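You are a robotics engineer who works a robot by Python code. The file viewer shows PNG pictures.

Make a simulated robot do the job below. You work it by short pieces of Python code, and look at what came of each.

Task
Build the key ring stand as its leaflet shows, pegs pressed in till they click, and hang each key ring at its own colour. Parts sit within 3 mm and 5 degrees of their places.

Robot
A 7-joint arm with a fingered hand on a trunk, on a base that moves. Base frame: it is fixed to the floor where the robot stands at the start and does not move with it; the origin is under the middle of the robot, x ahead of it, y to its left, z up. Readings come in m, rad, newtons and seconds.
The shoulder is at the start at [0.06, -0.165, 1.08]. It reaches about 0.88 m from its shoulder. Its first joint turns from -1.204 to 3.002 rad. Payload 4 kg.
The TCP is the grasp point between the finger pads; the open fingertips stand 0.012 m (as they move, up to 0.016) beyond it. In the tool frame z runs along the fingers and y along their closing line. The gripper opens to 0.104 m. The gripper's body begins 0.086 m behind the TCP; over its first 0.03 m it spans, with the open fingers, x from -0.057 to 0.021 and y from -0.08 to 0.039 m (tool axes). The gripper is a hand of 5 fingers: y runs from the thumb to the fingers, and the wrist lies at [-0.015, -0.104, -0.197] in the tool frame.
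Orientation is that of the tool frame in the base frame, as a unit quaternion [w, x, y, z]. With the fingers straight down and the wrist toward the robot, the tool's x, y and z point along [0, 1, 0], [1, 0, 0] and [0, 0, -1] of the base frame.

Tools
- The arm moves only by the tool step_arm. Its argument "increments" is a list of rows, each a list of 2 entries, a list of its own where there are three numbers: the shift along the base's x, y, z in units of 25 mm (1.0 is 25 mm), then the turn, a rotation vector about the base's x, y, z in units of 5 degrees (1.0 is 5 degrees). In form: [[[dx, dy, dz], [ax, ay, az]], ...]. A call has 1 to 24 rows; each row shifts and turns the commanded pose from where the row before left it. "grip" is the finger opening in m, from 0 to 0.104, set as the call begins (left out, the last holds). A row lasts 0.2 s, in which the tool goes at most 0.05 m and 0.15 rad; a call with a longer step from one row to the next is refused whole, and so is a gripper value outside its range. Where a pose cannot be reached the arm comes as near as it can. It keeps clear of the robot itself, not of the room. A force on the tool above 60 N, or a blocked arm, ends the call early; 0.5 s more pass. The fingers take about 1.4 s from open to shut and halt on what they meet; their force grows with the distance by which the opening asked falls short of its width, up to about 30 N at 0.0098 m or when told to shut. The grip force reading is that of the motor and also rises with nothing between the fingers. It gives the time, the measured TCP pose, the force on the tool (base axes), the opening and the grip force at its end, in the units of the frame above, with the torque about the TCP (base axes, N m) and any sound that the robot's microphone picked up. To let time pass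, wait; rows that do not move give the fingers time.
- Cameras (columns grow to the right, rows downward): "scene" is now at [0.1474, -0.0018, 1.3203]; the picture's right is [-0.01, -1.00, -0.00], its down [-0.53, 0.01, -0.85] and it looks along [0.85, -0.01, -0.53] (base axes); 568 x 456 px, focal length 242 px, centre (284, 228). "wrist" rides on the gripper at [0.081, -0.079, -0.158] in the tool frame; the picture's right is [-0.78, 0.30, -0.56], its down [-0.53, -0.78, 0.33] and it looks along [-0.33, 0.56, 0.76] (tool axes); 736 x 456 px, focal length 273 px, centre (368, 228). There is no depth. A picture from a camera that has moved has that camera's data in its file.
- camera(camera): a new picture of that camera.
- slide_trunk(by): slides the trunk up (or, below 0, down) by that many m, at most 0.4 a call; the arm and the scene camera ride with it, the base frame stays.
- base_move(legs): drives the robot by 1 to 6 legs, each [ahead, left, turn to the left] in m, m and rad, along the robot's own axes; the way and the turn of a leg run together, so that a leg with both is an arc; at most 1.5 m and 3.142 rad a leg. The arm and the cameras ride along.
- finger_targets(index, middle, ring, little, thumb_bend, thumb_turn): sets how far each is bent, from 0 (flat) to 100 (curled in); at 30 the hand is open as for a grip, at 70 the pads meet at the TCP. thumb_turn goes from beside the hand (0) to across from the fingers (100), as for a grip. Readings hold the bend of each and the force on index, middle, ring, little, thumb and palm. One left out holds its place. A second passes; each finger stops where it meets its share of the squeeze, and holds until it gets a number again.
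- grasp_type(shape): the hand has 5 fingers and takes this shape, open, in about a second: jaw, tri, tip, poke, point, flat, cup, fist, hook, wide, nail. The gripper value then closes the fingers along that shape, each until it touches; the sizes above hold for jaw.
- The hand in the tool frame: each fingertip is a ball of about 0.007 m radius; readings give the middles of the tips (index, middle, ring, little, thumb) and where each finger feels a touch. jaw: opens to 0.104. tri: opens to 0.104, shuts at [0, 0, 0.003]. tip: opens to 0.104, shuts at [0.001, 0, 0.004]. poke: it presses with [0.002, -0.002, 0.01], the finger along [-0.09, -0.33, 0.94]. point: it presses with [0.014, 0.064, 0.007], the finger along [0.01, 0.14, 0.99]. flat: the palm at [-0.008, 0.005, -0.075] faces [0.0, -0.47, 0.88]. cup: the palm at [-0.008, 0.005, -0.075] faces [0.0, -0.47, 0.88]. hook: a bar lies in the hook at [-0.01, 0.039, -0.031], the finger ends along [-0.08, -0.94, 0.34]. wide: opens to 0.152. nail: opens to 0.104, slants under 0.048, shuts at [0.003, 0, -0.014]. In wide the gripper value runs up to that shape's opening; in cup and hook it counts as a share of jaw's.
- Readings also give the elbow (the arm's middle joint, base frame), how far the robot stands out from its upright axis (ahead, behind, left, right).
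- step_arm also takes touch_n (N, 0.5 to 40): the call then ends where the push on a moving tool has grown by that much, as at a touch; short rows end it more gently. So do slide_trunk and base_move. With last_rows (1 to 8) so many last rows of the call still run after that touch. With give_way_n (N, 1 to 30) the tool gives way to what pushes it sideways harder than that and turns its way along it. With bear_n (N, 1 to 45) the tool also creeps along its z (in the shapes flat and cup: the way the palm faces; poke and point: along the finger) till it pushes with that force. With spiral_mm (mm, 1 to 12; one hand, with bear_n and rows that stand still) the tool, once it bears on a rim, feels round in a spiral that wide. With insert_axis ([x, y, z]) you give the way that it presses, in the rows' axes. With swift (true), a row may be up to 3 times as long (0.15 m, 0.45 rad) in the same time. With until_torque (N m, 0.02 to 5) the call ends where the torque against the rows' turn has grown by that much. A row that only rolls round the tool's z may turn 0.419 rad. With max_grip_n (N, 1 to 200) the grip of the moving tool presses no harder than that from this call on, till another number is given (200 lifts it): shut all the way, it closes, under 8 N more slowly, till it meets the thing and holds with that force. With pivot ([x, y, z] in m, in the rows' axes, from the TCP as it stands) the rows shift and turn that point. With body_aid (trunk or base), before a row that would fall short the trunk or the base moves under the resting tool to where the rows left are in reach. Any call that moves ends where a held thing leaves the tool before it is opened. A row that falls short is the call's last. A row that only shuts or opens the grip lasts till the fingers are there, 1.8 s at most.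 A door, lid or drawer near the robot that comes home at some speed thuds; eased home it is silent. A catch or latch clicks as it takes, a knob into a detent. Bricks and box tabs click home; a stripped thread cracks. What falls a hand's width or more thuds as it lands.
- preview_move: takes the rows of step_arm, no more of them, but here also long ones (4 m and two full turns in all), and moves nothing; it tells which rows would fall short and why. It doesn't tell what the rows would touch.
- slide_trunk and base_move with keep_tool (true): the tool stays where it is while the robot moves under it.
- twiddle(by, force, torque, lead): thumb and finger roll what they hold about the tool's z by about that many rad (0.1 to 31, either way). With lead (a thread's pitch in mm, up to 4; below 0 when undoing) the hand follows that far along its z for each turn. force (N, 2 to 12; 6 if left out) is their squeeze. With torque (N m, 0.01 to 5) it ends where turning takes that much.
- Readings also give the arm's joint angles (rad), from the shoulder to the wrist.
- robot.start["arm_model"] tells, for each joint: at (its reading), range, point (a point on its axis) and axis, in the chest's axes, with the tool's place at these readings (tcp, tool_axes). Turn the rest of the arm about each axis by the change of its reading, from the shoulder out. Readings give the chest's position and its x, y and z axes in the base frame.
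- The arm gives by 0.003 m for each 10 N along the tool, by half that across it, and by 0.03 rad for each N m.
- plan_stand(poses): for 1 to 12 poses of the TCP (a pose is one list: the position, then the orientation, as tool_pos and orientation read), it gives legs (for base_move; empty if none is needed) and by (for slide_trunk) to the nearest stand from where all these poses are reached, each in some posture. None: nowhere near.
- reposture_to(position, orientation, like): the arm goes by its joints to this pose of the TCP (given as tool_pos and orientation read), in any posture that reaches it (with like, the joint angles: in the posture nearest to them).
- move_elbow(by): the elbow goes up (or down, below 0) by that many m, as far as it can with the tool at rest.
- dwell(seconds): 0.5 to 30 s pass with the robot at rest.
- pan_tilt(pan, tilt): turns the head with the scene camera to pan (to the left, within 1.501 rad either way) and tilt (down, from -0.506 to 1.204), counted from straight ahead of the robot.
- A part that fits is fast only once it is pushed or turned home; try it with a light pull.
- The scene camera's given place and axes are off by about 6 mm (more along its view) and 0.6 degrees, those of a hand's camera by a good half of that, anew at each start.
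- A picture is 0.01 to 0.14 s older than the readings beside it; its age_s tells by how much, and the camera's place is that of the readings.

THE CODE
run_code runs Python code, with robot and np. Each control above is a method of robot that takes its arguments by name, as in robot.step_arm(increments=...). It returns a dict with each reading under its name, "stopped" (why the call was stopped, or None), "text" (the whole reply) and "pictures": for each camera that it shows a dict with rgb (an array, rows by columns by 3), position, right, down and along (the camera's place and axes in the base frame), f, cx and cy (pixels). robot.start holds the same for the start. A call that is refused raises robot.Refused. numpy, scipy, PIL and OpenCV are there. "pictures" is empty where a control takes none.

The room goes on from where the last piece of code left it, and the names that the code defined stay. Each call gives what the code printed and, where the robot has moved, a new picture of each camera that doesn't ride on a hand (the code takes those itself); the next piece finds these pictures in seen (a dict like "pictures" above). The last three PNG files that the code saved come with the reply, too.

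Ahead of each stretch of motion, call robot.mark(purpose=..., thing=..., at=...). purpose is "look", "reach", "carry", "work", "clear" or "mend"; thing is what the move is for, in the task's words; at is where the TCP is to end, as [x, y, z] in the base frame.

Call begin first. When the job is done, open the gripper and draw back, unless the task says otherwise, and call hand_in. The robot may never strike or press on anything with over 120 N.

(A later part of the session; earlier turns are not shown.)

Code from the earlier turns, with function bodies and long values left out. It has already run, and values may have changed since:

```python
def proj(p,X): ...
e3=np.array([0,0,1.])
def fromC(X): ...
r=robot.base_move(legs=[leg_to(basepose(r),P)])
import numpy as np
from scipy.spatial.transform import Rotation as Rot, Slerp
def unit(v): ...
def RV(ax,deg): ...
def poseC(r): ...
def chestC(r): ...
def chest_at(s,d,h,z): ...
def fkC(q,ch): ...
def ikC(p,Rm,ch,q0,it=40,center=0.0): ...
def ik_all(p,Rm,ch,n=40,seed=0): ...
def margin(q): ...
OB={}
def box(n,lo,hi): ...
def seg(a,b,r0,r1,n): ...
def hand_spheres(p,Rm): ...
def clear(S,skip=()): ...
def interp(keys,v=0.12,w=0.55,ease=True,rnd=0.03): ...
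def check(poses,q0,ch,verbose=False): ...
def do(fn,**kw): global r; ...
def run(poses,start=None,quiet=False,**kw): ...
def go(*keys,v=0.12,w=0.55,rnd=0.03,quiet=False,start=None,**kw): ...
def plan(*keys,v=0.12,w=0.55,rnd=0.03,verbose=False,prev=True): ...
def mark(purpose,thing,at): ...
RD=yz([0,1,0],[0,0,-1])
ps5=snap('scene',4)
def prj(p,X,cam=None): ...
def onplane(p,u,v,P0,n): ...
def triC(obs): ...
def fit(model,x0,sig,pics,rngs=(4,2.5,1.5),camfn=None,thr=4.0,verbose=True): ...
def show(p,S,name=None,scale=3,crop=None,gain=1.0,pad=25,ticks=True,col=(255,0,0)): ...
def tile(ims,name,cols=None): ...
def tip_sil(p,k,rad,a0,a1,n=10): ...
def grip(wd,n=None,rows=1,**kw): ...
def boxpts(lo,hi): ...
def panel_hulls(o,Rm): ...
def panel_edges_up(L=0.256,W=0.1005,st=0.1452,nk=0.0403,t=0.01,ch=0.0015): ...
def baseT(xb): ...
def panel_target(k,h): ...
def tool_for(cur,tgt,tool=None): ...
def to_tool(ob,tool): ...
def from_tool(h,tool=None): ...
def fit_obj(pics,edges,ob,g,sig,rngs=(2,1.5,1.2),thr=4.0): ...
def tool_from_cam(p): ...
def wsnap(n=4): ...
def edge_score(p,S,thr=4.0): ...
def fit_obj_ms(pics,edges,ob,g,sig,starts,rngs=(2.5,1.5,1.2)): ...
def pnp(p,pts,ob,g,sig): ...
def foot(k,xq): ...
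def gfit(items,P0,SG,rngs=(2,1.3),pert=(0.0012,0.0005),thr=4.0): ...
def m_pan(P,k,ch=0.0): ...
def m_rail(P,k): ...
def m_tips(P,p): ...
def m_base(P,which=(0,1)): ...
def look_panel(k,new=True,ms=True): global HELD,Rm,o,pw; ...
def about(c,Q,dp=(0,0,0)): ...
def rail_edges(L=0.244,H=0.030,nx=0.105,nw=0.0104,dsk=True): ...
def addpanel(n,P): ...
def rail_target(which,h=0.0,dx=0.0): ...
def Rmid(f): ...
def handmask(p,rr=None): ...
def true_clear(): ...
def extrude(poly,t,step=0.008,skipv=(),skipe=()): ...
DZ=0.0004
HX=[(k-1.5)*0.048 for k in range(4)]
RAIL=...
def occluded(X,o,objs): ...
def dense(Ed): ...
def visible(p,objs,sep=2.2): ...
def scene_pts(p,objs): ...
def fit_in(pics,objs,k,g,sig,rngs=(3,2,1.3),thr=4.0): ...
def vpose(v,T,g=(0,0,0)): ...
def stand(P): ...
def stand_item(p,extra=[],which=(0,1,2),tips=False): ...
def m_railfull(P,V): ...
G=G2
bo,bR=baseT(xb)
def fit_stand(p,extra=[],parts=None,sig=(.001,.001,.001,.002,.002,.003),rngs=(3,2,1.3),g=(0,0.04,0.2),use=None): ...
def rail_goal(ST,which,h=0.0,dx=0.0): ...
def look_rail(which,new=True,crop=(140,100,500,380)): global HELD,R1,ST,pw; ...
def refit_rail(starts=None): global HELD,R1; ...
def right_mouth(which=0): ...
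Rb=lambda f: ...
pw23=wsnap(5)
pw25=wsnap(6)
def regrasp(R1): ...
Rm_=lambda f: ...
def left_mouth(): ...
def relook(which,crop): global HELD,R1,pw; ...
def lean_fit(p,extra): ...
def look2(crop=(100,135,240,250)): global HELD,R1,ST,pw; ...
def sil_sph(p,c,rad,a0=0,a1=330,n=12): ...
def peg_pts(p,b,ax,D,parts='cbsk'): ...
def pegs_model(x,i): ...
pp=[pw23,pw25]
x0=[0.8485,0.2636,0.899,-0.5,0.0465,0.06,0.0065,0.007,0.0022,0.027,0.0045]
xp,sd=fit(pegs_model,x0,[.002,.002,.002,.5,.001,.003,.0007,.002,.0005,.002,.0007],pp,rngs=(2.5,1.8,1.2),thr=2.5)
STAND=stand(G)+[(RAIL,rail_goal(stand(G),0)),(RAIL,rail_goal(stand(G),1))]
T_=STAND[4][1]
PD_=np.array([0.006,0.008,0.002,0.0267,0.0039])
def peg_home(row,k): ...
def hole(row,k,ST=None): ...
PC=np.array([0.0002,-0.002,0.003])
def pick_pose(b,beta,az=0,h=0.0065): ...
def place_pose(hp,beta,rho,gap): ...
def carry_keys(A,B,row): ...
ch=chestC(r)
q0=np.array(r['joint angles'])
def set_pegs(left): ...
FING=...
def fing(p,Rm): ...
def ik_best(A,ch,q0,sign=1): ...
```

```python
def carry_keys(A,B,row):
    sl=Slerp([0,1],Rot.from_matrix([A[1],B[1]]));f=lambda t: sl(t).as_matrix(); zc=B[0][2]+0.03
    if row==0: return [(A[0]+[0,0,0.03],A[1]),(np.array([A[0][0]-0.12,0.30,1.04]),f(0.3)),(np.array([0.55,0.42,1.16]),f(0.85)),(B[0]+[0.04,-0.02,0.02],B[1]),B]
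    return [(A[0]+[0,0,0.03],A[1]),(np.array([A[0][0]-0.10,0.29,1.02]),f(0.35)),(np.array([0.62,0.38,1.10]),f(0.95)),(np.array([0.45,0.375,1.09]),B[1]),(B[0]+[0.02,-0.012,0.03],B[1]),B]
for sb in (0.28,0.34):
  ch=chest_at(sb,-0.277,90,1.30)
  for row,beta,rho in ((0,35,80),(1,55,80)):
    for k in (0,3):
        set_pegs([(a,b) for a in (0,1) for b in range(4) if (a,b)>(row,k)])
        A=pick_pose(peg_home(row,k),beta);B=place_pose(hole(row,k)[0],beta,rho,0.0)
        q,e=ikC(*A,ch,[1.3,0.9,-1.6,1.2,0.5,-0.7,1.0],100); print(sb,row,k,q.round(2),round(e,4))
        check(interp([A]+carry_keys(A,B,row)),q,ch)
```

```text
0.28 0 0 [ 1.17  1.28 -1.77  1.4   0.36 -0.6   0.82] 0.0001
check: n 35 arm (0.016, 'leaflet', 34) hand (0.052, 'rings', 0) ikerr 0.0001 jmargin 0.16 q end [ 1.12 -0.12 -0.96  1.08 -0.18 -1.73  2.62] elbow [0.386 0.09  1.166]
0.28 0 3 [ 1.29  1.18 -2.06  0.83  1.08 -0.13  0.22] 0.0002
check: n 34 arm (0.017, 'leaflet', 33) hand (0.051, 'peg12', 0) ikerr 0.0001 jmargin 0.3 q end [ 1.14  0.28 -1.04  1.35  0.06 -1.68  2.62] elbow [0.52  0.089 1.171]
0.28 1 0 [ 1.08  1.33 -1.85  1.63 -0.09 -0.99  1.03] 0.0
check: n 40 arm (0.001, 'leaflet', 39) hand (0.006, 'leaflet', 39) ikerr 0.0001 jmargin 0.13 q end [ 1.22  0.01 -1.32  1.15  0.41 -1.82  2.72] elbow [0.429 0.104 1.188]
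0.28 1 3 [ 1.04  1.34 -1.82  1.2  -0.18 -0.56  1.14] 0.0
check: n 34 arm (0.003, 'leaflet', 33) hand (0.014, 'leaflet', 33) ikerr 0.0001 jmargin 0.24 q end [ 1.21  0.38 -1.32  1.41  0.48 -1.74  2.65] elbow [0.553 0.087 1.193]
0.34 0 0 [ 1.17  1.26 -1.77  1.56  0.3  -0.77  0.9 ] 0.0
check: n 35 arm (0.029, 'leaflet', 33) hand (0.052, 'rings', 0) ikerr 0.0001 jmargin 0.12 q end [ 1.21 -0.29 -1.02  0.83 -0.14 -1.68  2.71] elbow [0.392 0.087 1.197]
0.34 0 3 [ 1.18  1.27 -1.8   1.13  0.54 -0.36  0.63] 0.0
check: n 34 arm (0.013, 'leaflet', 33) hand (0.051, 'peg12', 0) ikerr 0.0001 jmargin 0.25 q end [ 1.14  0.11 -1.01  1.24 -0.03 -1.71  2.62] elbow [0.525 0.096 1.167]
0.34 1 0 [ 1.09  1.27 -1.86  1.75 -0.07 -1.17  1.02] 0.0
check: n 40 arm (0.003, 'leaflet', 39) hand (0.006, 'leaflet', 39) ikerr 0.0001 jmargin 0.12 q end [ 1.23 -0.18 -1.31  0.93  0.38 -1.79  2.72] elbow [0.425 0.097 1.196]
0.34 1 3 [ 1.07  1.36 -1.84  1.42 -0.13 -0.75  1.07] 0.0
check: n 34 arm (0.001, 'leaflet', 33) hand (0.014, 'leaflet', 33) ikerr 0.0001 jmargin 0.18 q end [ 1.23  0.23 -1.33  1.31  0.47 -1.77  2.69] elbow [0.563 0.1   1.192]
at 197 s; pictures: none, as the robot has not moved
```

```python
for sb,zt in ((0.4221,1.297),(0.47,1.297)):
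  ch=chest_at(sb,-0.276,90,zt)
  for row,beta,rho in ((0,35,30),(1,60,52)):
    for k in (3,0):
      for az in (75,95):
        set_pegs([(a,b) for a in (0,1) for b in range(4) if (a>row or (a==row and b<k))])
        A=pick_pose(peg_home(row,k),beta,az);B=place_pose(hole(row,k)[0],beta,rho,0.0)
        q,e=ikC(*B,ch,[1.45,0.2,-1.5,1.2,-2.2,1.2,0.1],100); print(sb,row,k,az,q.round(2),round(e,4),clear(hand_spheres(*B)),clear(fing(*A),skip=('tray',)),end=' ')
        check(interp(([A]+carry_keys(A,B,row))[::-1]),q,ch)
```

```text
0.4221 0 3 75 [ 1.45  0.29 -1.45  1.29 -2.22  1.16  0.2 ] 0.0 (0.047, 'PR1') (-0.004, 'peg02') check: n 34 arm (0.085, 'leaflet', 0) hand (0.03, 'peg12', 33) ikerr 0.0 jmargin 0.61 q end [ 0.79  1.15 -1.1   0.64 -0.57  1.11  0.59] elbow [ 0.889 -0.099  1.194]
0.4221 0 3 95 [ 1.45  0.29 -1.45  1.29 -2.22  1.16  0.2 ] 0.0 (0.047, 'PR1') (0.005, 'peg02') check: n 34 arm (0.085, 'leaflet', 0) hand (0.027, 'peg13', 33) ikerr 0.0643 jmargin 0.11 q end [ 0.98  0.93 -0.95  0.17 -0.93  1.55  0.29] elbow [ 0.849 -0.029  1.187]
0.4221 0 0 75 [ 1.47 -0.09 -1.47  0.97 -2.26  1.18  0.27] 0.0 (0.058, 'toprail') (0.01, 'peg11') check: n 38 arm (0.076, 'leaflet', 0) hand (0.032, 'peg10', 37) ikerr 0.0 jmargin 0.33 q end [ 0.61  1.31 -1.05  1.34 -0.68  0.63  0.89] elbow [ 0.91  -0.148  1.217]
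0.4221 0 0 95 [ 1.47 -0.09 -1.47  0.97 -2.26  1.18  0.27] 0.0 (0.058, 'toprail') (0.016, 'peg11') check: n 37 arm (0.076, 'leaflet', 0) hand (0.027, 'peg10', 36) ikerr 0.0 jmargin 0.33 q end [ 0.74  1.19 -1.08  1.06 -0.7   1.07  0.62] elbow [ 0.895 -0.112  1.198]
0.4221 1 3 75 [ 1.45  0.25 -1.59  1.25 -2.05  1.33 -0.25] 0.0 (0.037, 'PR0') (-0.005, 'peg12') check: n 41 arm (0.048, 'leaflet', 0) hand (0.011, 'counter', 40) ikerr 0.0 jmargin 0.59 q end [ 0.58  1.41 -1.43  1.04  0.45  0.92 -0.35] elbow [ 0.919 -0.173  1.237]
0.4221 1 3 95 [ 1.45  0.25 -1.59  1.25 -2.05  1.33 -0.25] 0.0 (0.037, 'PR0') (0.008, 'peg12') check: n 39 arm (0.048, 'leaflet', 0) hand (0.016, 'counter', 38) ikerr 0.0001 jmargin 0.4 q end [ 0.66  1.14 -1.29  0.44 -0.01  1.49 -0.21] elbow [ 0.887 -0.114  1.175]
0.4221 1 0 75 [ 1.45 -0.15 -1.59  0.89 -2.05  1.35 -0.22] 0.0 (0.035, 'leaflet') (0.016, 'counter') check: n 46 arm (0.045, 'leaflet', 0) hand (0.011, 'counter', 45) ikerr 0.0 jmargin 0.26 q end [ 0.53  1.49 -1.39  1.59  0.78  0.54 -0.76] elbow [ 0.924 -0.19   1.259]
0.4221 1 0 95 [ 1.45 -0.15 -1.59  0.89 -2.05  1.35 -0.22] 0.0 (0.035, 'leaflet') (0.016, 'counter') check: n 44 arm (0.045, 'leaflet', 0) hand (0.011, 'counter', 43) ikerr 0.0 jmargin 0.26 q end [ 0.62  1.41 -1.4   1.31  0.18  0.89 -0.35] elbow [ 0.919 -0.171  1.24 ]
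0.47 0 3 75 [ 1.46  0.17 -1.46  1.19 -2.24  1.17  0.23] 0.0 (0.047, 'PR1') (-0.004, 'peg02') check: n 34 arm (0.086, 'leaflet', 0) hand (0.03, 'peg12', 33) ikerr 0.0 jmargin 0.58 q end [ 0.68  1.24 -1.05  0.96 -0.57  0.91  0.69] elbow [ 0.951 -0.13   1.206]
0.47 0 3 95 [ 1.46  0.17 -1.46  1.19 -2.24  1.17  0.23] 0.0 (0.047, 'PR1') (0.005, 'peg02') check: n 34 arm (0.086, 'leaflet', 0) hand (0.027, 'peg13', 33) ikerr 0.0 jmargin 0.42 q end [ 0.89  1.01 -1.07  0.46 -0.75  1.44  0.4 ] elbow [ 0.914 -0.059  1.183]
0.47 0 0 75 [ 1.48 -0.26 -1.47  0.74 -2.26  1.14  0.23] 0.0001 (0.058, 'toprail') (0.01, 'peg11') check: n 38 arm (0.078, 'leaflet', 0) hand (0.032, 'peg10', 37) ikerr 0.0001 jmargin 0.16 q end [ 0.56  1.3  -1.    1.48 -0.85  0.52  1.08] elbow [ 0.957 -0.15   1.211]
0.47 0 0 95 [ 1.48 -0.26 -1.47  0.74 -2.26  1.14  0.23] 0.0001 (0.058, 'toprail') (0.016, 'peg11') check: n 37 arm (0.078, 'leaflet', 0) hand (0.027, 'peg10', 36) ikerr 0.0001 jmargin 0.16 q end [ 0.68  1.2  -1.03  1.24 -0.76  0.94  0.73] elbow [ 0.945 -0.121  1.196]
0.47 1 3 75 [ 1.45  0.12 -1.59  1.14 -2.05  1.34 -0.23] 0.0 (0.037, 'PR0') (-0.005, 'peg12') check: n 41 arm (0.049, 'leaflet', 0) hand (0.011, 'counter', 40) ikerr 0.0 jmargin 0.53 q end [ 0.58  1.46 -1.44  1.27  0.54  0.77 -0.47] elbow [ 0.97  -0.184  1.252]
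0.47 1 3 95 [ 1.45  0.12 -1.59  1.14 -2.05  1.34 -0.23] 0.0 (0.037, 'PR0') (0.008, 'peg12') check: n 39 arm (0.049, 'leaflet', 0) hand (0.016, 'counter', 38) ikerr 0.0 jmargin 0.53 q end [ 0.61  1.31 -1.35  0.87  0.1   1.22 -0.26] elbow [ 0.958 -0.151  1.212]
0.47 1 0 75 [ 1.44 -0.35 -1.58  0.62 -2.04  1.32 -0.29] 0.0 (0.035, 'leaflet') (0.016, 'counter') check: n 46 arm (0.044, 'leaflet', 0) hand (0.011, 'counter', 45) ikerr 0.0002 jmargin 0.08 q end [ 0.21  1.47 -1.05  1.72  0.91  0.42 -0.95] elbow [ 0.971 -0.195  1.248]
0.47 1 0 95 [ 1.44 -0.35 -1.58  0.62 -2.04  1.32 -0.29] 0.0 (0.035, 'leaflet') (0.016, 'counter') check: n 44 arm (0.044, 'leaflet', 0) hand (0.011, 'counter', 43) ikerr 0.0002 jmargin 0.08 q end [ 0.55  1.42 -1.33  1.47  0.19  0.74 -0.38] elbow [ 0.968 -0.176  1.241]
at 197 s; pictures: none, as the robot has not moved
```

```python
ch=chestC(r)
for k in range(4):
    set_pegs([(a,b) for a in (0,1) for b in range(4) if (a,b)>(0,k)])
    print(k,[(az,clear(fing(*pick_pose(peg_home(0,k),35,az)),skip=('tray',))) for az in (60,68,75)])
set_pegs([(a,b) for a in (0,1) for b in range(4) if (a,b)>(0,0)])
pt,Rt=poseC(r); A=pick_pose(peg_home(0,0),35,70); Aup=(A[0]+[0,0,0.04],A[1])
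W0=(np.array([0.50,0.385,1.11]),Rt)
qa,e=ikC(*W0,ch,r['joint angles']); qb,e=ikC(*Aup,ch,[0.61,1.31,-1.05,1.34,-0.68,0.63,0.89]); print(qa,qb)
def Rj(f): return fkC(qa+(qb-qa)*f,ch)[1]
pth=lambda f: np.array([np.interp(f,[0,.35,.75,1],[0.50,0.64,0.80,Aup[0][0]]),np.interp(f,[0,.35,.75,1],[0.385,0.35,0.28,Aup[0][1]]),np.interp(f,[0,.35,.75,1],[1.11,1.10,1.02,Aup[0][2]])])
keys=[(pt+[0,0,0.022],Rt),(pt+[0.02,-0.025,0.06],Rt),W0]+[(pth(f),Rj(f)) for f in np.linspace(0.125,0.875,7)]+[Aup]
ps=plan(*keys,v=0.15,w=0.65)
```

```text
0 [(60, (0.008, 'peg10')), (68, (0.01, 'peg11')), (75, (0.008, 'peg01'))]
1 [(60, (0.008, 'peg11')), (68, (0.01, 'peg12')), (75, (0.008, 'peg02'))]
2 [(60, (0.008, 'peg12')), (68, (0.01, 'peg13')), (75, (0.008, 'peg03'))]
3 [(60, (0.008, 'peg13')), (68, (0.013, 'peg13')), (75, (0.016, 'counter'))]
[ 1.5187  0.7066 -1.4909  1.5644 -1.9921  1.0138 -2.1985] [ 0.6757  1.4009 -1.0847  1.4837 -0.773   0.5344  1.1124]
check: n 47 arm (0.053, 'leaflet', 0) hand (0.007, 'PR1', 0) ikerr 0.0 jmargin 0.65 q end [ 1.    1.42 -1.47  1.48 -0.64  0.5   1.02] elbow [ 0.921 -0.154  1.259]
preview: every row is in reach
fingertips at the last pose, as now bent (base frame): [[1.172, -0.317, 0.939], [1.181, -0.304, 0.95], [1.176, -0.336, 1.015], [1.182, -0.332, 1.026], [1.192, -0.324, 0.944]]
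at 197 s; pictures: scene
```

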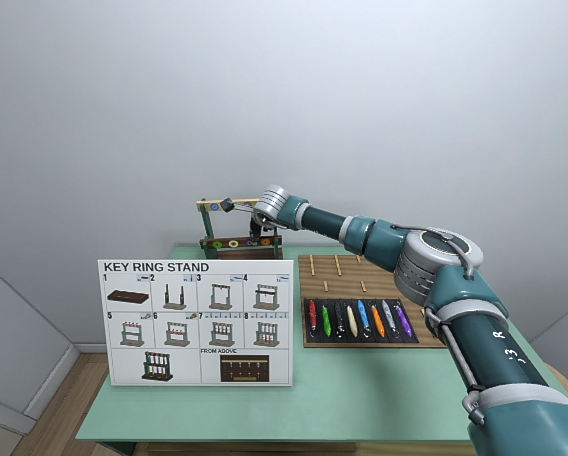

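```python
mark('clear','the lower rail',W0[0])
grip(0.027)
go(*keys[:3],v=0.12,rnd=0.015,quiet=True); print(r['stopped'])
pw27=wsnap(5)
do('grasp_type',shape='tip')
mark('reach','silver peg 1',A[0])
go(*keys[3:],v=0.16,w=0.7,grip=0.022); print(r['fingertips'])
pw=wsnap(6)
def fit_home(p,row,k,b=None,parts='cbsk'):
    b=peg_home(row,k) if b is None else b
    x,sd=fit(lambda x,i:peg_pts(p,b+x,e3,PD_,parts),np.zeros(3),[.0015,.0015,.0004],[p],rngs=(3,2,1.2),thr=2.5); print(' peg shift',(x*1000).round(1)); return b+x
pwm=dict(pw); b=fit_home(pwm,0,0)
tile([show(pw,np.concatenate([peg_pts(pw,b,e3,PD_)]+[peg_pts(pw,peg_home(*a),e3,PD_) for a in ((1,0),(1,1))]),None,4,crop=(200,200,420,380),gain=1.2),show(pw27,scene_pts(pw27,STAND),None,2,crop=(0,60,330,420),gain=1.2)],'a.png')
```

```text
stopped None | tcpC [0.3399 0.4249 1.0392] F [ 0.2197 -0.0418 -1.1   ] M [-0.0234 -0.0274  0.    ] w 0.0276 gf 0.1
  axesC [-0.974 -0.087  0.21 ] [-0.083  0.996  0.028] [-0.212  0.01  -0.977] q [1.433, 0.248, -1.546, 1.194, -2.161, 0.958, -2.046]
  ff [0.0, 0.0, 0.0, 0.0, 0.0, 0.0] bend [60.0, 60.0, 95.0, 97.0, 59.0, 100.0] baseC [ 0.4221 -0.276 ] 90.1 chestz 1.2964 elbowC [0.652  0.1141 1.247 ]
  >> mean force: [-0.14, 0.17, 0.21] | joints allow a turn about the tool's z of: [1.222, -0.524]
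None
stopped None | tcpC [0.8463 0.2637 0.9444] F [0.6046 0.0671 0.4   ] M [-0.0234 -0.0274  0.    ] w 0.0213 gf 0.1
  axesC [-0.283 -0.771 -0.57 ] [-0.946  0.322  0.034] [ 0.158  0.549 -0.821] q [0.911, 1.401, -1.381, 1.484, -0.681, 0.482, 1.052]
  ff [0.0, 0.0, 0.0, 0.0, 0.1, 0.0] bend [62.0, 93.0, 95.0, 96.0, 62.0, 100.0] baseC [ 0.4221 -0.276 ] 90.1 chestz 1.3042 elbowC [ 0.9173 -0.154   1.2594]
  >> joints allow a turn about the tool's z of: [0.349, -3.665]
[[0.0005, 0.0174, 0.0044], [-0.0095, -0.0045, -0.047], [-0.025, -0.0068, -0.0551], [-0.0359, -0.0079, -0.0625], [0.0002, -0.0186, 0.0027]]
fit med|res| px [(0.24, 32)]
 peg shift [-1.9  1.3  0.3]
at 211 s; pictures: scene, a.png
```

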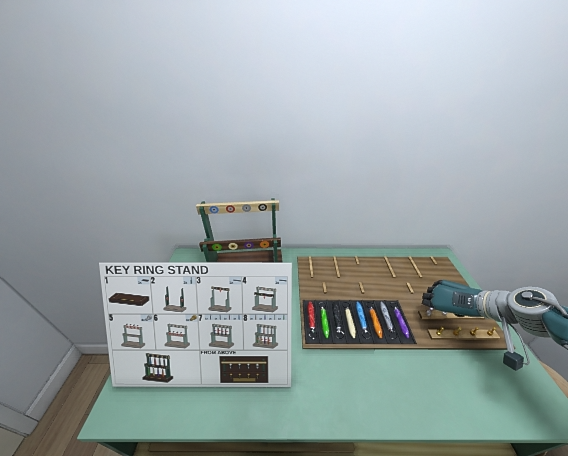

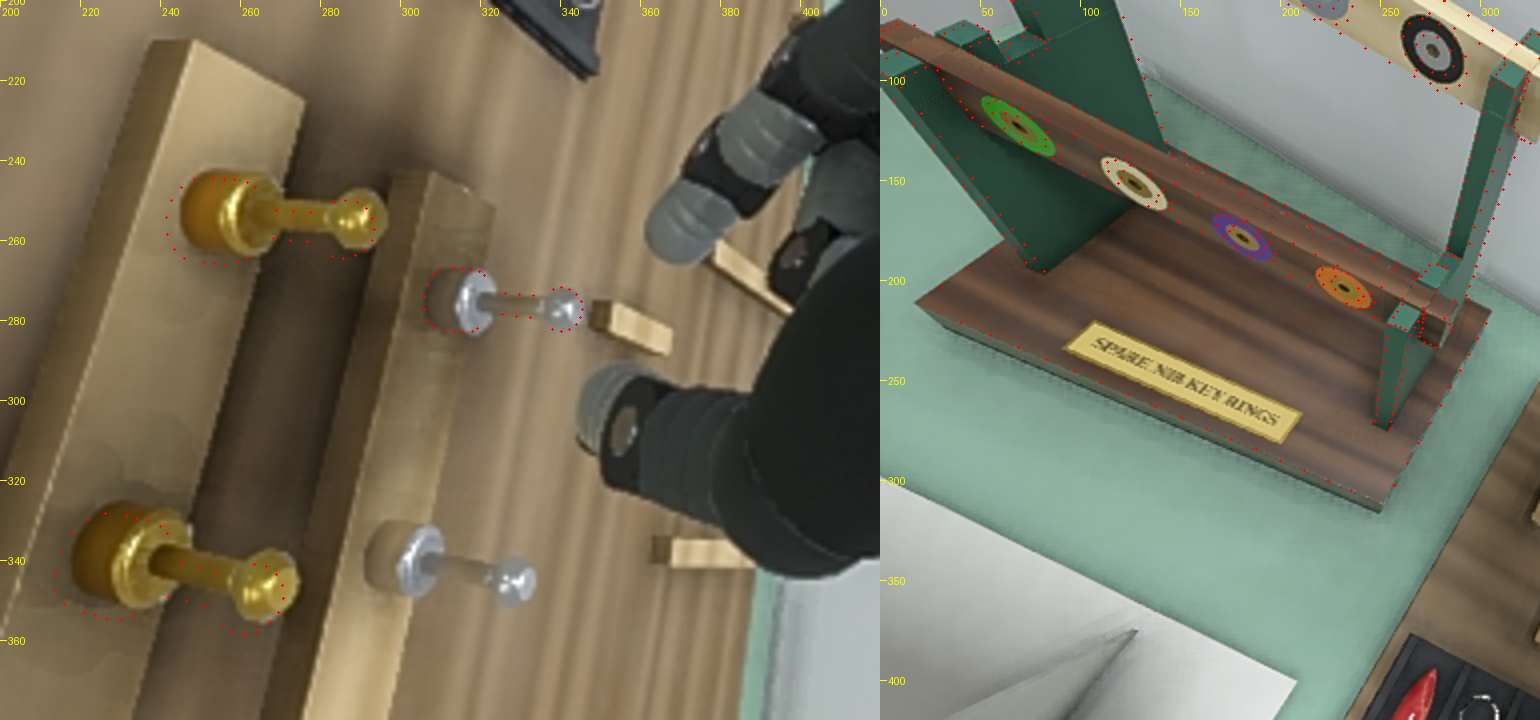

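```python
LEFT=[(a,b) for a in (0,1) for b in range(4)]
def fit_homes(p,sig=(.002,.002,.002),x0=(0,0,0),show_=None):
    L=[a for a in LEFT if 5<prj(p,peg_home(*a))[0][1]<450 and 5<prj(p,peg_home(*a))[0][0]<600]
    md=lambda x,i:np.concatenate([peg_pts(p,peg_home(*a)+x,e3,PD_) for a in L]);best=None
    for dx in ([0,0,0],[-.0015,0,0.0015],[0,0,.002],[0,0,-.002],[.0015,0,0],[-.002,0,0]):
        x,sd=fit(md,np.array(x0)+dx,sig,[p],rngs=(2.5,1.8,1.2),thr=2.5,verbose=False);s_=edge_score(p,md(x,0),2.5)
        if best is None or s_>best[0]: best=(s_,x,sd)
    print(' pegs shift',(best[1]*1000).round(1),'sd',(best[2]*1000).round(1),'score',round(best[0]),'of',len(md(best[1],0)));return best[1],md(best[1],0)
sh,S=fit_homes(pw)
pw28=pw
show(pw,S,'a.png',3.5,crop=(170,200,400,456),gain=1.2)
```

```text
pegs shift [-1.8  1.   0.8] sd [0.  0.1 0.1] score 125 of 204
at 211 s; pictures: a.png
```

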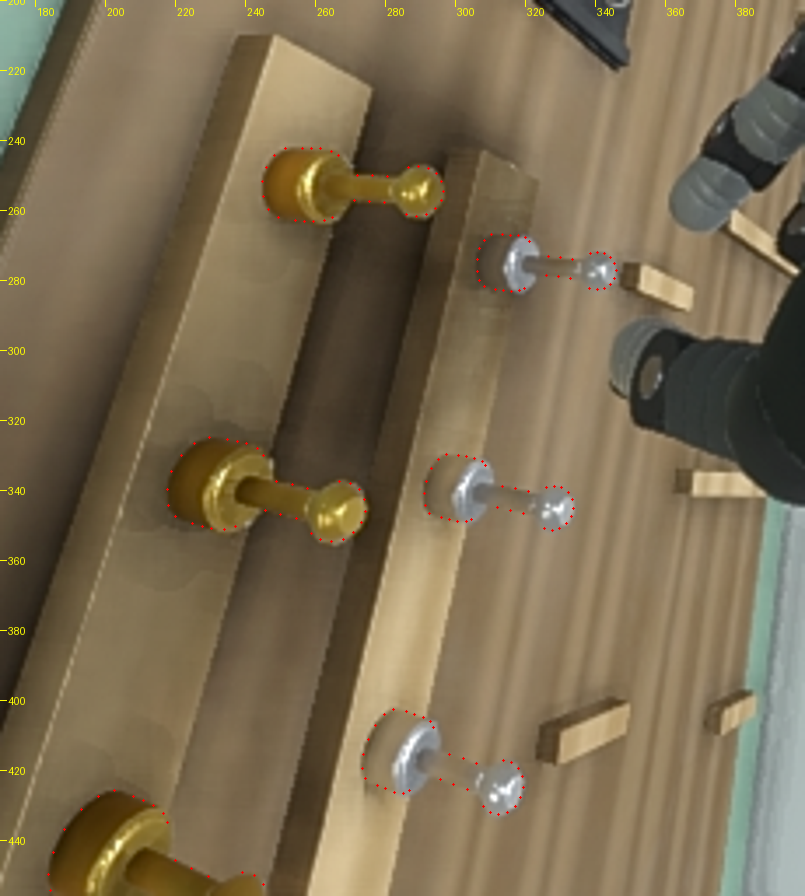

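```python
PC=np.array([0.0003,-0.001,0.0035])
A=pick_pose(peg_home(0,0)+sh,35,70)
go(A,start=pw['tool'],v=0.04,rnd=0.005,touch_n=3)
pw=wsnap(5); sh,S=fit_homes(pw,x0=sh)
def tips_vs(b):
    T=pw['tips'][[0,4]]@pw['tool'][1].T+pw['tool'][0]-b; y=pw['tool'][1][:,1].copy();y[2]=0;y=unit(y);h=np.cross(e3,y)
    print(' tips (along closing, across, height) mm',(np.c_[T@y,T@h,T[:,2]]*1000).round(1).tolist())
tips_vs(peg_home(0,0)+sh)
show(pw,np.r_[S,tip_sil(pw,0,0.006,55,215),tip_sil(pw,4,0.0079,175,300)],'a.png',7,crop=(320,235,420,330),gain=1.2)
```

```text
stopped None | tcpC [0.8471 0.2626 0.9105] F [-0.345  -0.6172  1.8   ] M [ 0.0289  0.0082 -0.02  ] w 0.0215 gf 0.1
  axesC [-0.283 -0.764 -0.58 ] [-0.945  0.324  0.035] [ 0.161  0.558 -0.814] q [0.878, 1.351, -1.428, 1.415, -0.515, 0.447, 0.86]
  ff [0.1, 0.0, 0.0, 0.1, 1.9, 0.0] bend [62.0, 93.0, 95.0, 96.0, 62.0, 100.0] baseC [ 0.4221 -0.276 ] 90.0 chestz 1.3047 elbowC [ 0.9155 -0.1443  1.248 ]
  >> touch: [-, -, -, -, [0.0028, -0.0218, 0.0124]] | joints allow a turn about the tool's z of: [2.094, -3.665]
 pegs shift [-0.8  0.9  1.2] sd [0.  0.2 0.1] score 99 of 170
 tips (along closing, across, height) mm [[18.6, -0.0, 9.8], [-18.2, -0.7, 10.1]]
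at 213 s; pictures: scene, a.png
```

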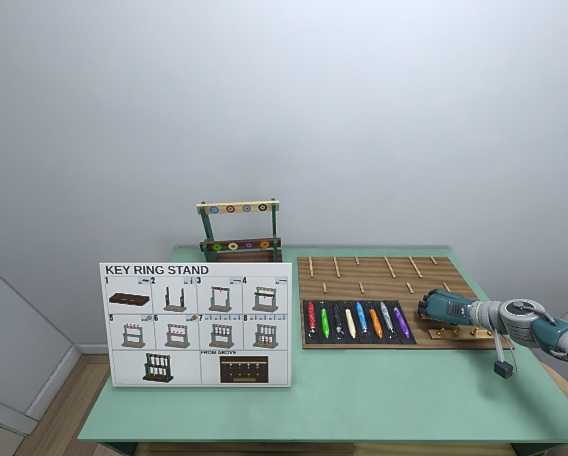

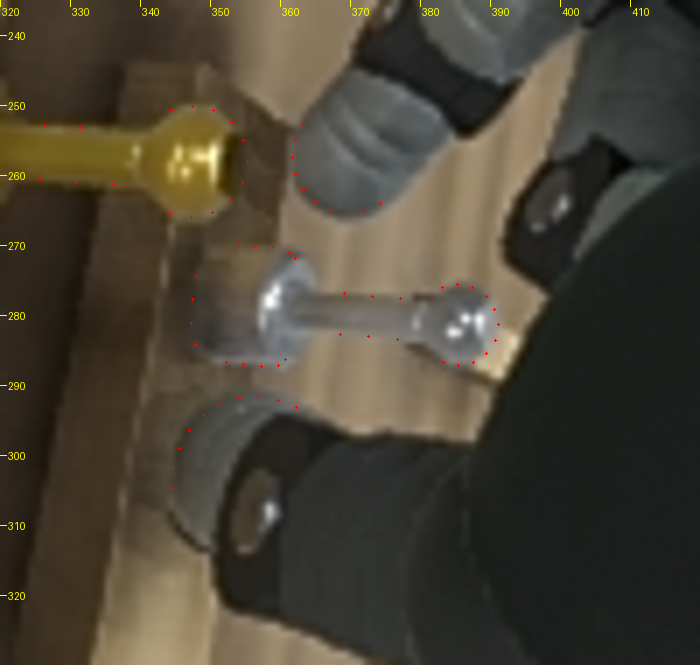

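```python
grip(0.0,8,rows=3); print(r['fingertips'])
pw=wsnap(5); sh,S=fit_homes(pw,x0=sh); tips_vs(peg_home(0,0)+sh)
for t in r['touch']:
    if t: d=pw['tool'][0]+pw['tool'][1]@np.array(t)-peg_home(0,0)-sh; print('touch: radius',np.hypot(*d[:2]).round(4),'height',d[2].round(4))
show(pw,np.r_[S,tip_sil(pw,0,0.006,55,215),tip_sil(pw,4,0.0079,175,300)],'a.png',7,crop=(320,235,420,330),gain=1.2)
```

```text
stopped None | tcpC [0.8468 0.2629 0.91  ] F [1.3326 0.0653 2.8   ] M [ 0.0123 -0.0069 -0.05  ] w 0.0071 gf 8.4
  axesC [-0.283 -0.767 -0.577] [-0.947  0.319  0.04 ] [ 0.153  0.557 -0.816] q [0.874, 1.349, -1.424, 1.41, -0.506, 0.456, 0.852]
  ff [8.3, 0.0, 0.0, 0.0, 8.4, 0.0] bend [68.0, 98.0, 100.0, 100.0, 67.0, 100.0] baseC [ 0.4221 -0.276 ] 90.1 chestz 1.3047 elbowC [ 0.9115 -0.1471  1.2434]
  >> mean force: [0.48, -0.79, 2.96] | touch: [[0.0008, 0.0066, 0.0051], -, -, -, [-0.0004, -0.0066, 0.0034]] | joints allow a turn about the tool's z of: [2.094, -3.665]
[[0.0011, 0.0095, 0.0041], [-0.0087, -0.0028, -0.0548], [-0.0246, -0.007, -0.0632], [-0.0358, -0.0068, -0.0682], [-0.001, -0.0114, 0.003]]
 pegs shift [-0.4  2.3  1.1] sd [0.  0.2 0.1] score 86 of 170
 tips (along closing, across, height) mm [[11.0, 0.6, 8.9], [-9.9, -0.4, 10.2]]
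touch: radius 0.0082 height 0.0081
touch: radius 0.0051 height 0.0097
at 215 s; pictures: scene, a.png
```

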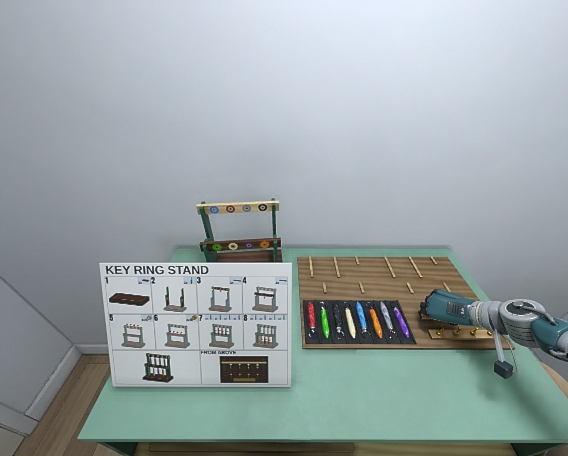

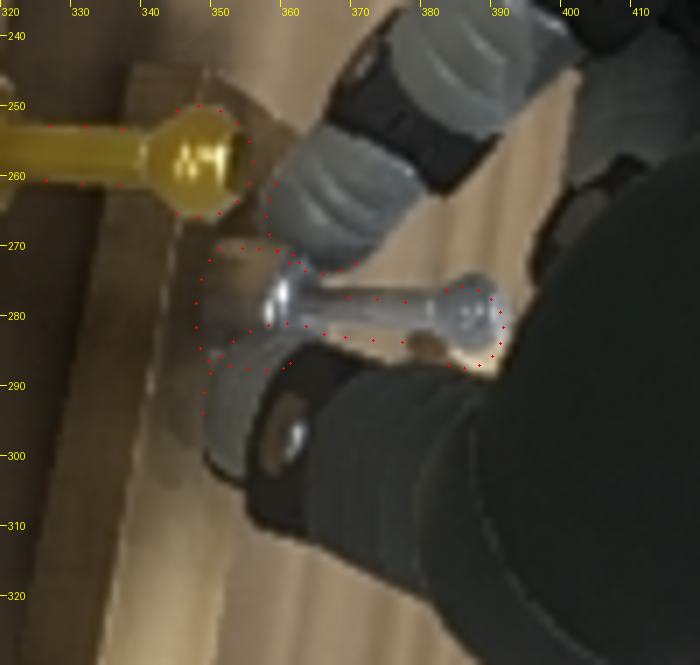

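```python
mark('carry','silver peg 1',place_pose(hole(0,0)[0],35,30,0)[0])
pt,Rt=poseC(r)
go(pt+[0,0,0.006],v=0.012,rnd=0.002); print(r['fingertips'])
pwa=wsnap(4)
show(pwa,None,'a.png',7,crop=(320,235,420,330),gain=1.2)
```

```text
stopped None | tcpC [0.848  0.265  0.9146] F [0.5792 0.8914 1.6   ] M [ 0.0082 -0.0289  0.02  ] w 0.0032 gf 4.4
  axesC [-0.283 -0.767 -0.577] [-0.947  0.319  0.04 ] [ 0.153  0.557 -0.816] q [0.888, 1.356, -1.429, 1.419, -0.525, 0.459, 0.874]
  ff [1.8, 0.1, 0.1, 0.1, 2.3, 0.0] bend [70.0, 98.0, 100.0, 100.0, 69.0, 100.0] baseC [ 0.4221 -0.276 ] 90.0 chestz 1.3047 elbowC [ 0.9164 -0.1449  1.2481]
  >> touch: [[0.0029, 0.0034, 0.0066], -, -, -, [0.0019, -0.0035, 0.0058]] | joints allow a turn about the tool's z of: [0.524, -3.665]
[[0.0021, 0.0067, 0.0044], [-0.0081, -0.0032, -0.0546], [-0.0251, -0.0057, -0.0619], [-0.0358, -0.0068, -0.0682], [-0.0006, -0.0087, 0.0032]]
at 216 s; pictures: scene, a.png
```

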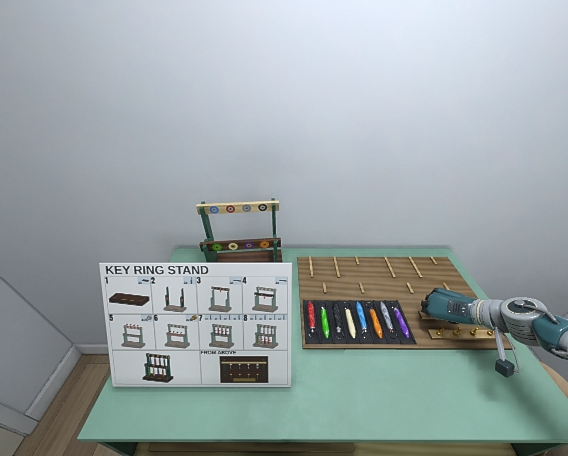

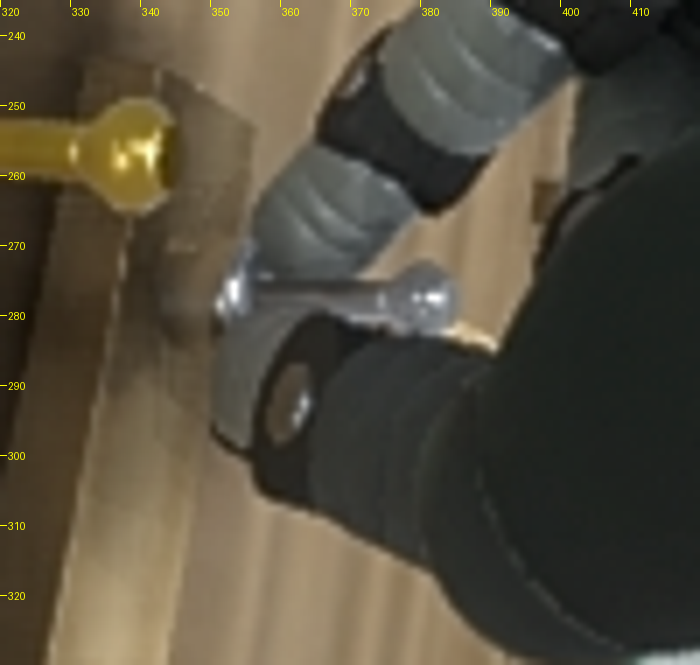

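```python
mark('mend','silver peg 1',poseC(r)[0]+[0,0,0.004])
pt,Rt=poseC(r)
run([(pt+[0,0,0.001*k],Rt) for k in (1,2,3,4,4,4,4)]); print(r['fingertips'])
pwb=wsnap(4)
show(pwb,np.concatenate([peg_pts(pwb,peg_home(*a)+sh,e3,PD_) for a in ((0,0),(1,0),(0,1))]),'a.png',7,crop=(310,235,410,330),gain=1.2)
```

```text
stopped None | tcpC [0.8455 0.262  0.9186] F [ 0.6862 -0.2215 -0.9   ] M [-0.0054  0.0192 -0.01  ] w 0.0019 gf 3.8
  axesC [-0.283 -0.767 -0.577] [-0.947  0.319  0.04 ] [ 0.153  0.557 -0.816] q [0.894, 1.363, -1.431, 1.429, -0.532, 0.457, 0.885]
  ff [2.9, 0.0, 0.0, 0.0, 2.7, 0.0] bend [69.0, 98.0, 100.0, 100.0, 69.0, 100.0] baseC [ 0.4221 -0.276 ] 90.1 chestz 1.3047 elbowC [ 0.9157 -0.1446  1.2526]
  >> mean force: [0.71, 0.18, -0.09] | touch: [[0.0022, 0.0022, 0.0043], -, -, -, [0.0011, -0.0026, 0.0045]] | joints allow a turn about the tool's z of: [0.524, -3.665]
[[0.0011, 0.007, 0.0043], [-0.0081, -0.0032, -0.0546], [-0.0251, -0.0057, -0.0619], [-0.0369, -0.0069, -0.0682], [-0.0004, -0.0077, 0.0021]]
at 218 s; pictures: scene, a.png
```

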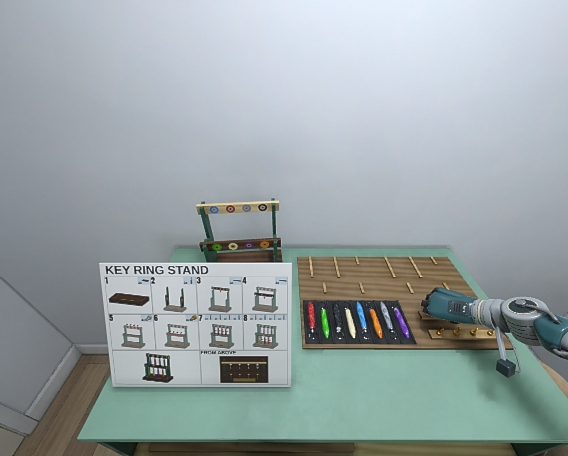

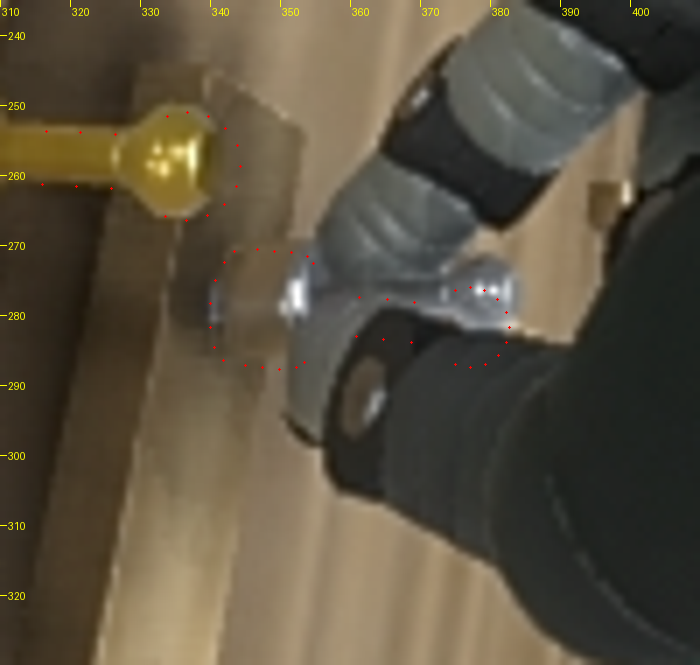

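```python
grip(0.0,9,rows=5); print(r['fingertips'])
pwb=wsnap(4)
show(pwb,None,'a.png',7,crop=(310,235,410,330),gain=1.2)
```

```text
stopped None | tcpC [0.8457 0.262  0.9185] F [-0.9078 -0.4647  0.1   ] M [ 0.0289  0.0082 -0.02  ] w 0.0023 gf 3.8
  axesC [-0.283 -0.767 -0.577] [-0.947  0.319  0.04 ] [ 0.153  0.557 -0.816] q [0.894, 1.363, -1.429, 1.429, -0.531, 0.459, 0.883]
  ff [3.1, 0.1, 0.0, 0.1, 3.3, 0.0] bend [70.0, 98.0, 100.0, 100.0, 69.0, 100.0] baseC [ 0.4221 -0.276 ] 90.1 chestz 1.3047 elbowC [ 0.9163 -0.146   1.2497]
  >> mean force: [0.01, 0.33, 0.1] | touch: [[0.0025, 0.0017, 0.0053], -, -, -, [0.0008, -0.0045, 0.0033]] | joints allow a turn about the tool's z of: [0.524, -3.665]
[[0.0026, 0.0064, 0.004], [-0.0081, -0.0032, -0.0546], [-0.0251, -0.0057, -0.0619], [-0.0369, -0.0069, -0.0682], [0.0, -0.0079, 0.003]]
at 219 s; pictures: scene, a.png
```

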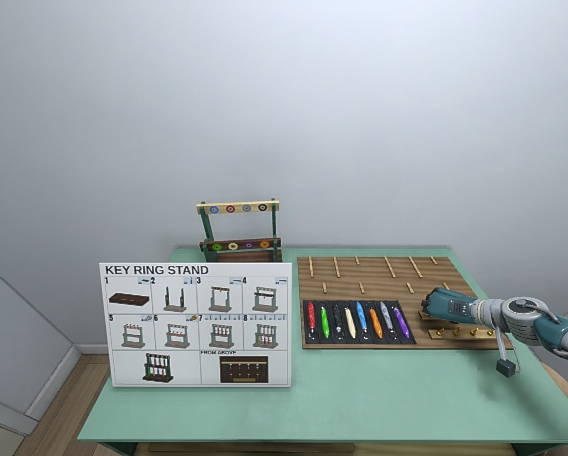

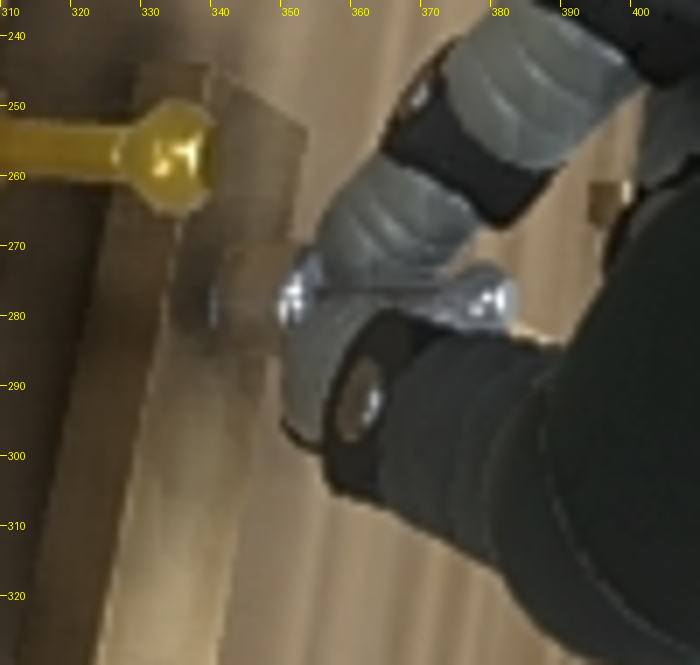

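```python
pt,Rt=poseC(r)
go(pt-[0,0,0.004],v=0.012,rnd=0.001,quiet=True)
grip(0.014); print(r['fingertips'])
pw=wsnap(5); sh,S=fit_homes(pw,x0=sh); tips_vs(peg_home(0,0)+sh)
show(pw,np.r_[S,tip_sil(pw,0,0.006,55,215),tip_sil(pw,4,0.0079,175,300)],'a.png',7,crop=(310,235,410,330),gain=1.2)
```

```text
stopped None | tcpC [0.8475 0.2617 0.9121] F [-0.0145 -0.3159  0.    ] M [ 0.0289  0.0082 -0.03  ] w 0.0148 gf 0.1
  axesC [-0.281 -0.766 -0.579] [-0.947  0.318  0.039] [ 0.155  0.559 -0.815] q [0.881, 1.356, -1.424, 1.417, -0.518, 0.459, 0.866]
  ff [0.1, 0.1, 0.1, 0.1, 0.1, 0.1] bend [65.0, 95.0, 97.0, 98.0, 64.0, 100.0] baseC [ 0.4221 -0.276 ] 90.1 chestz 1.3047 elbowC [ 0.9164 -0.1446  1.2482]
  >> mean force: [-0.31, -0.01, 1.55] | joints allow a turn about the tool's z of: [2.094, -3.665]
[[0.0005, 0.0121, 0.0038], [-0.0081, -0.0031, -0.0516], [-0.0252, -0.0058, -0.0578], [-0.0356, -0.0077, -0.0644], [0.0001, -0.0152, 0.0028]]
 pegs shift [-1.7  2.1 -0. ] sd [0.  0.2 0.1] score 102 of 170
 tips (along closing, across, height) mm [[12.8, 0.5, 13.0], [-14.5, 0.7, 13.0]]
at 221 s; pictures: scene, a.png
```

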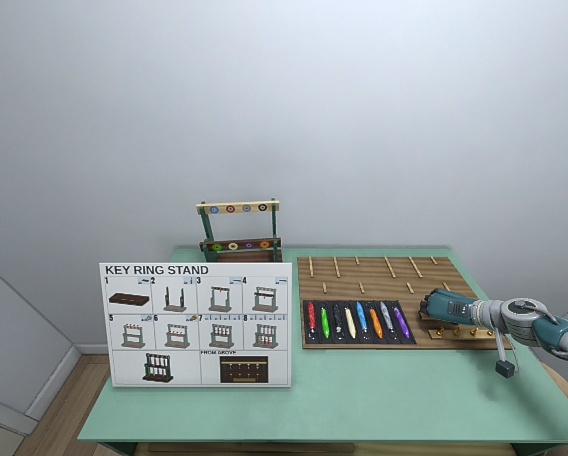

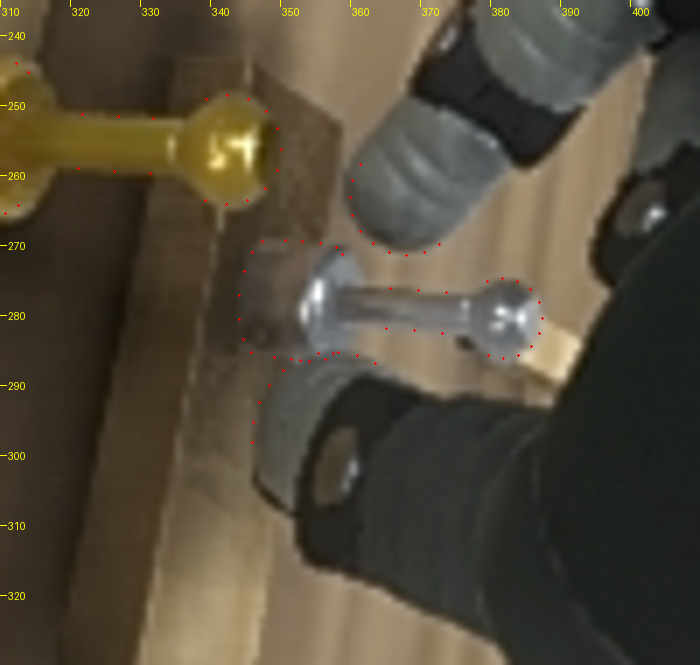

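```python
pt,Rt=poseC(r)
run([(pt+[0,0,0.0008],Rt)]*5,grip=0.0,max_grip_n=10); print(r['fingertips'])
pw=wsnap(5); sh,S=fit_homes(pw,x0=sh); tips_vs(peg_home(0,0)+sh)
show(pw,np.r_[S],'a.png',7,crop=(310,235,410,330),gain=1.2)
```

```text
stopped None | tcpC [0.8469 0.2625 0.9155] F [ 0.9876 -0.552   2.6   ] M [0.0096 0.0027 0.01  ] w 0.0034 gf 8.2
  axesC [-0.281 -0.766 -0.579] [-0.947  0.318  0.039] [ 0.155  0.559 -0.815] q [0.885, 1.36, -1.426, 1.422, -0.522, 0.457, 0.871]
  ff [6.0, 0.0, 0.0, 0.0, 5.6, 0.1] bend [70.0, 99.0, 100.0, 100.0, 69.0, 100.0] baseC [ 0.4221 -0.276 ] 90.1 chestz 1.3047 elbowC [ 0.9144 -0.1485  1.2491]
  >> mean force: [0.16, -0.03, 1.74] | touch: [[0.002, 0.0023, 0.0057], -, -, -, [0.0003, -0.003, 0.0046]] | joints allow a turn about the tool's z of: [0.524, -3.665]
[[0.0026, 0.0061, 0.0023], [-0.0083, -0.0024, -0.0556], [-0.0251, -0.0059, -0.0634], [-0.0359, -0.0067, -0.0694], [-0.0019, -0.0081, 0.0033]]
 pegs shift [-1.6  0.7  1.1] sd [0.  0.2 0.1] score 96 of 170
 tips (along closing, across, height) mm [[7.3, 3.0, 14.5], [-7.0, -1.2, 15.8]]
at 223 s; pictures: scene, a.png
```

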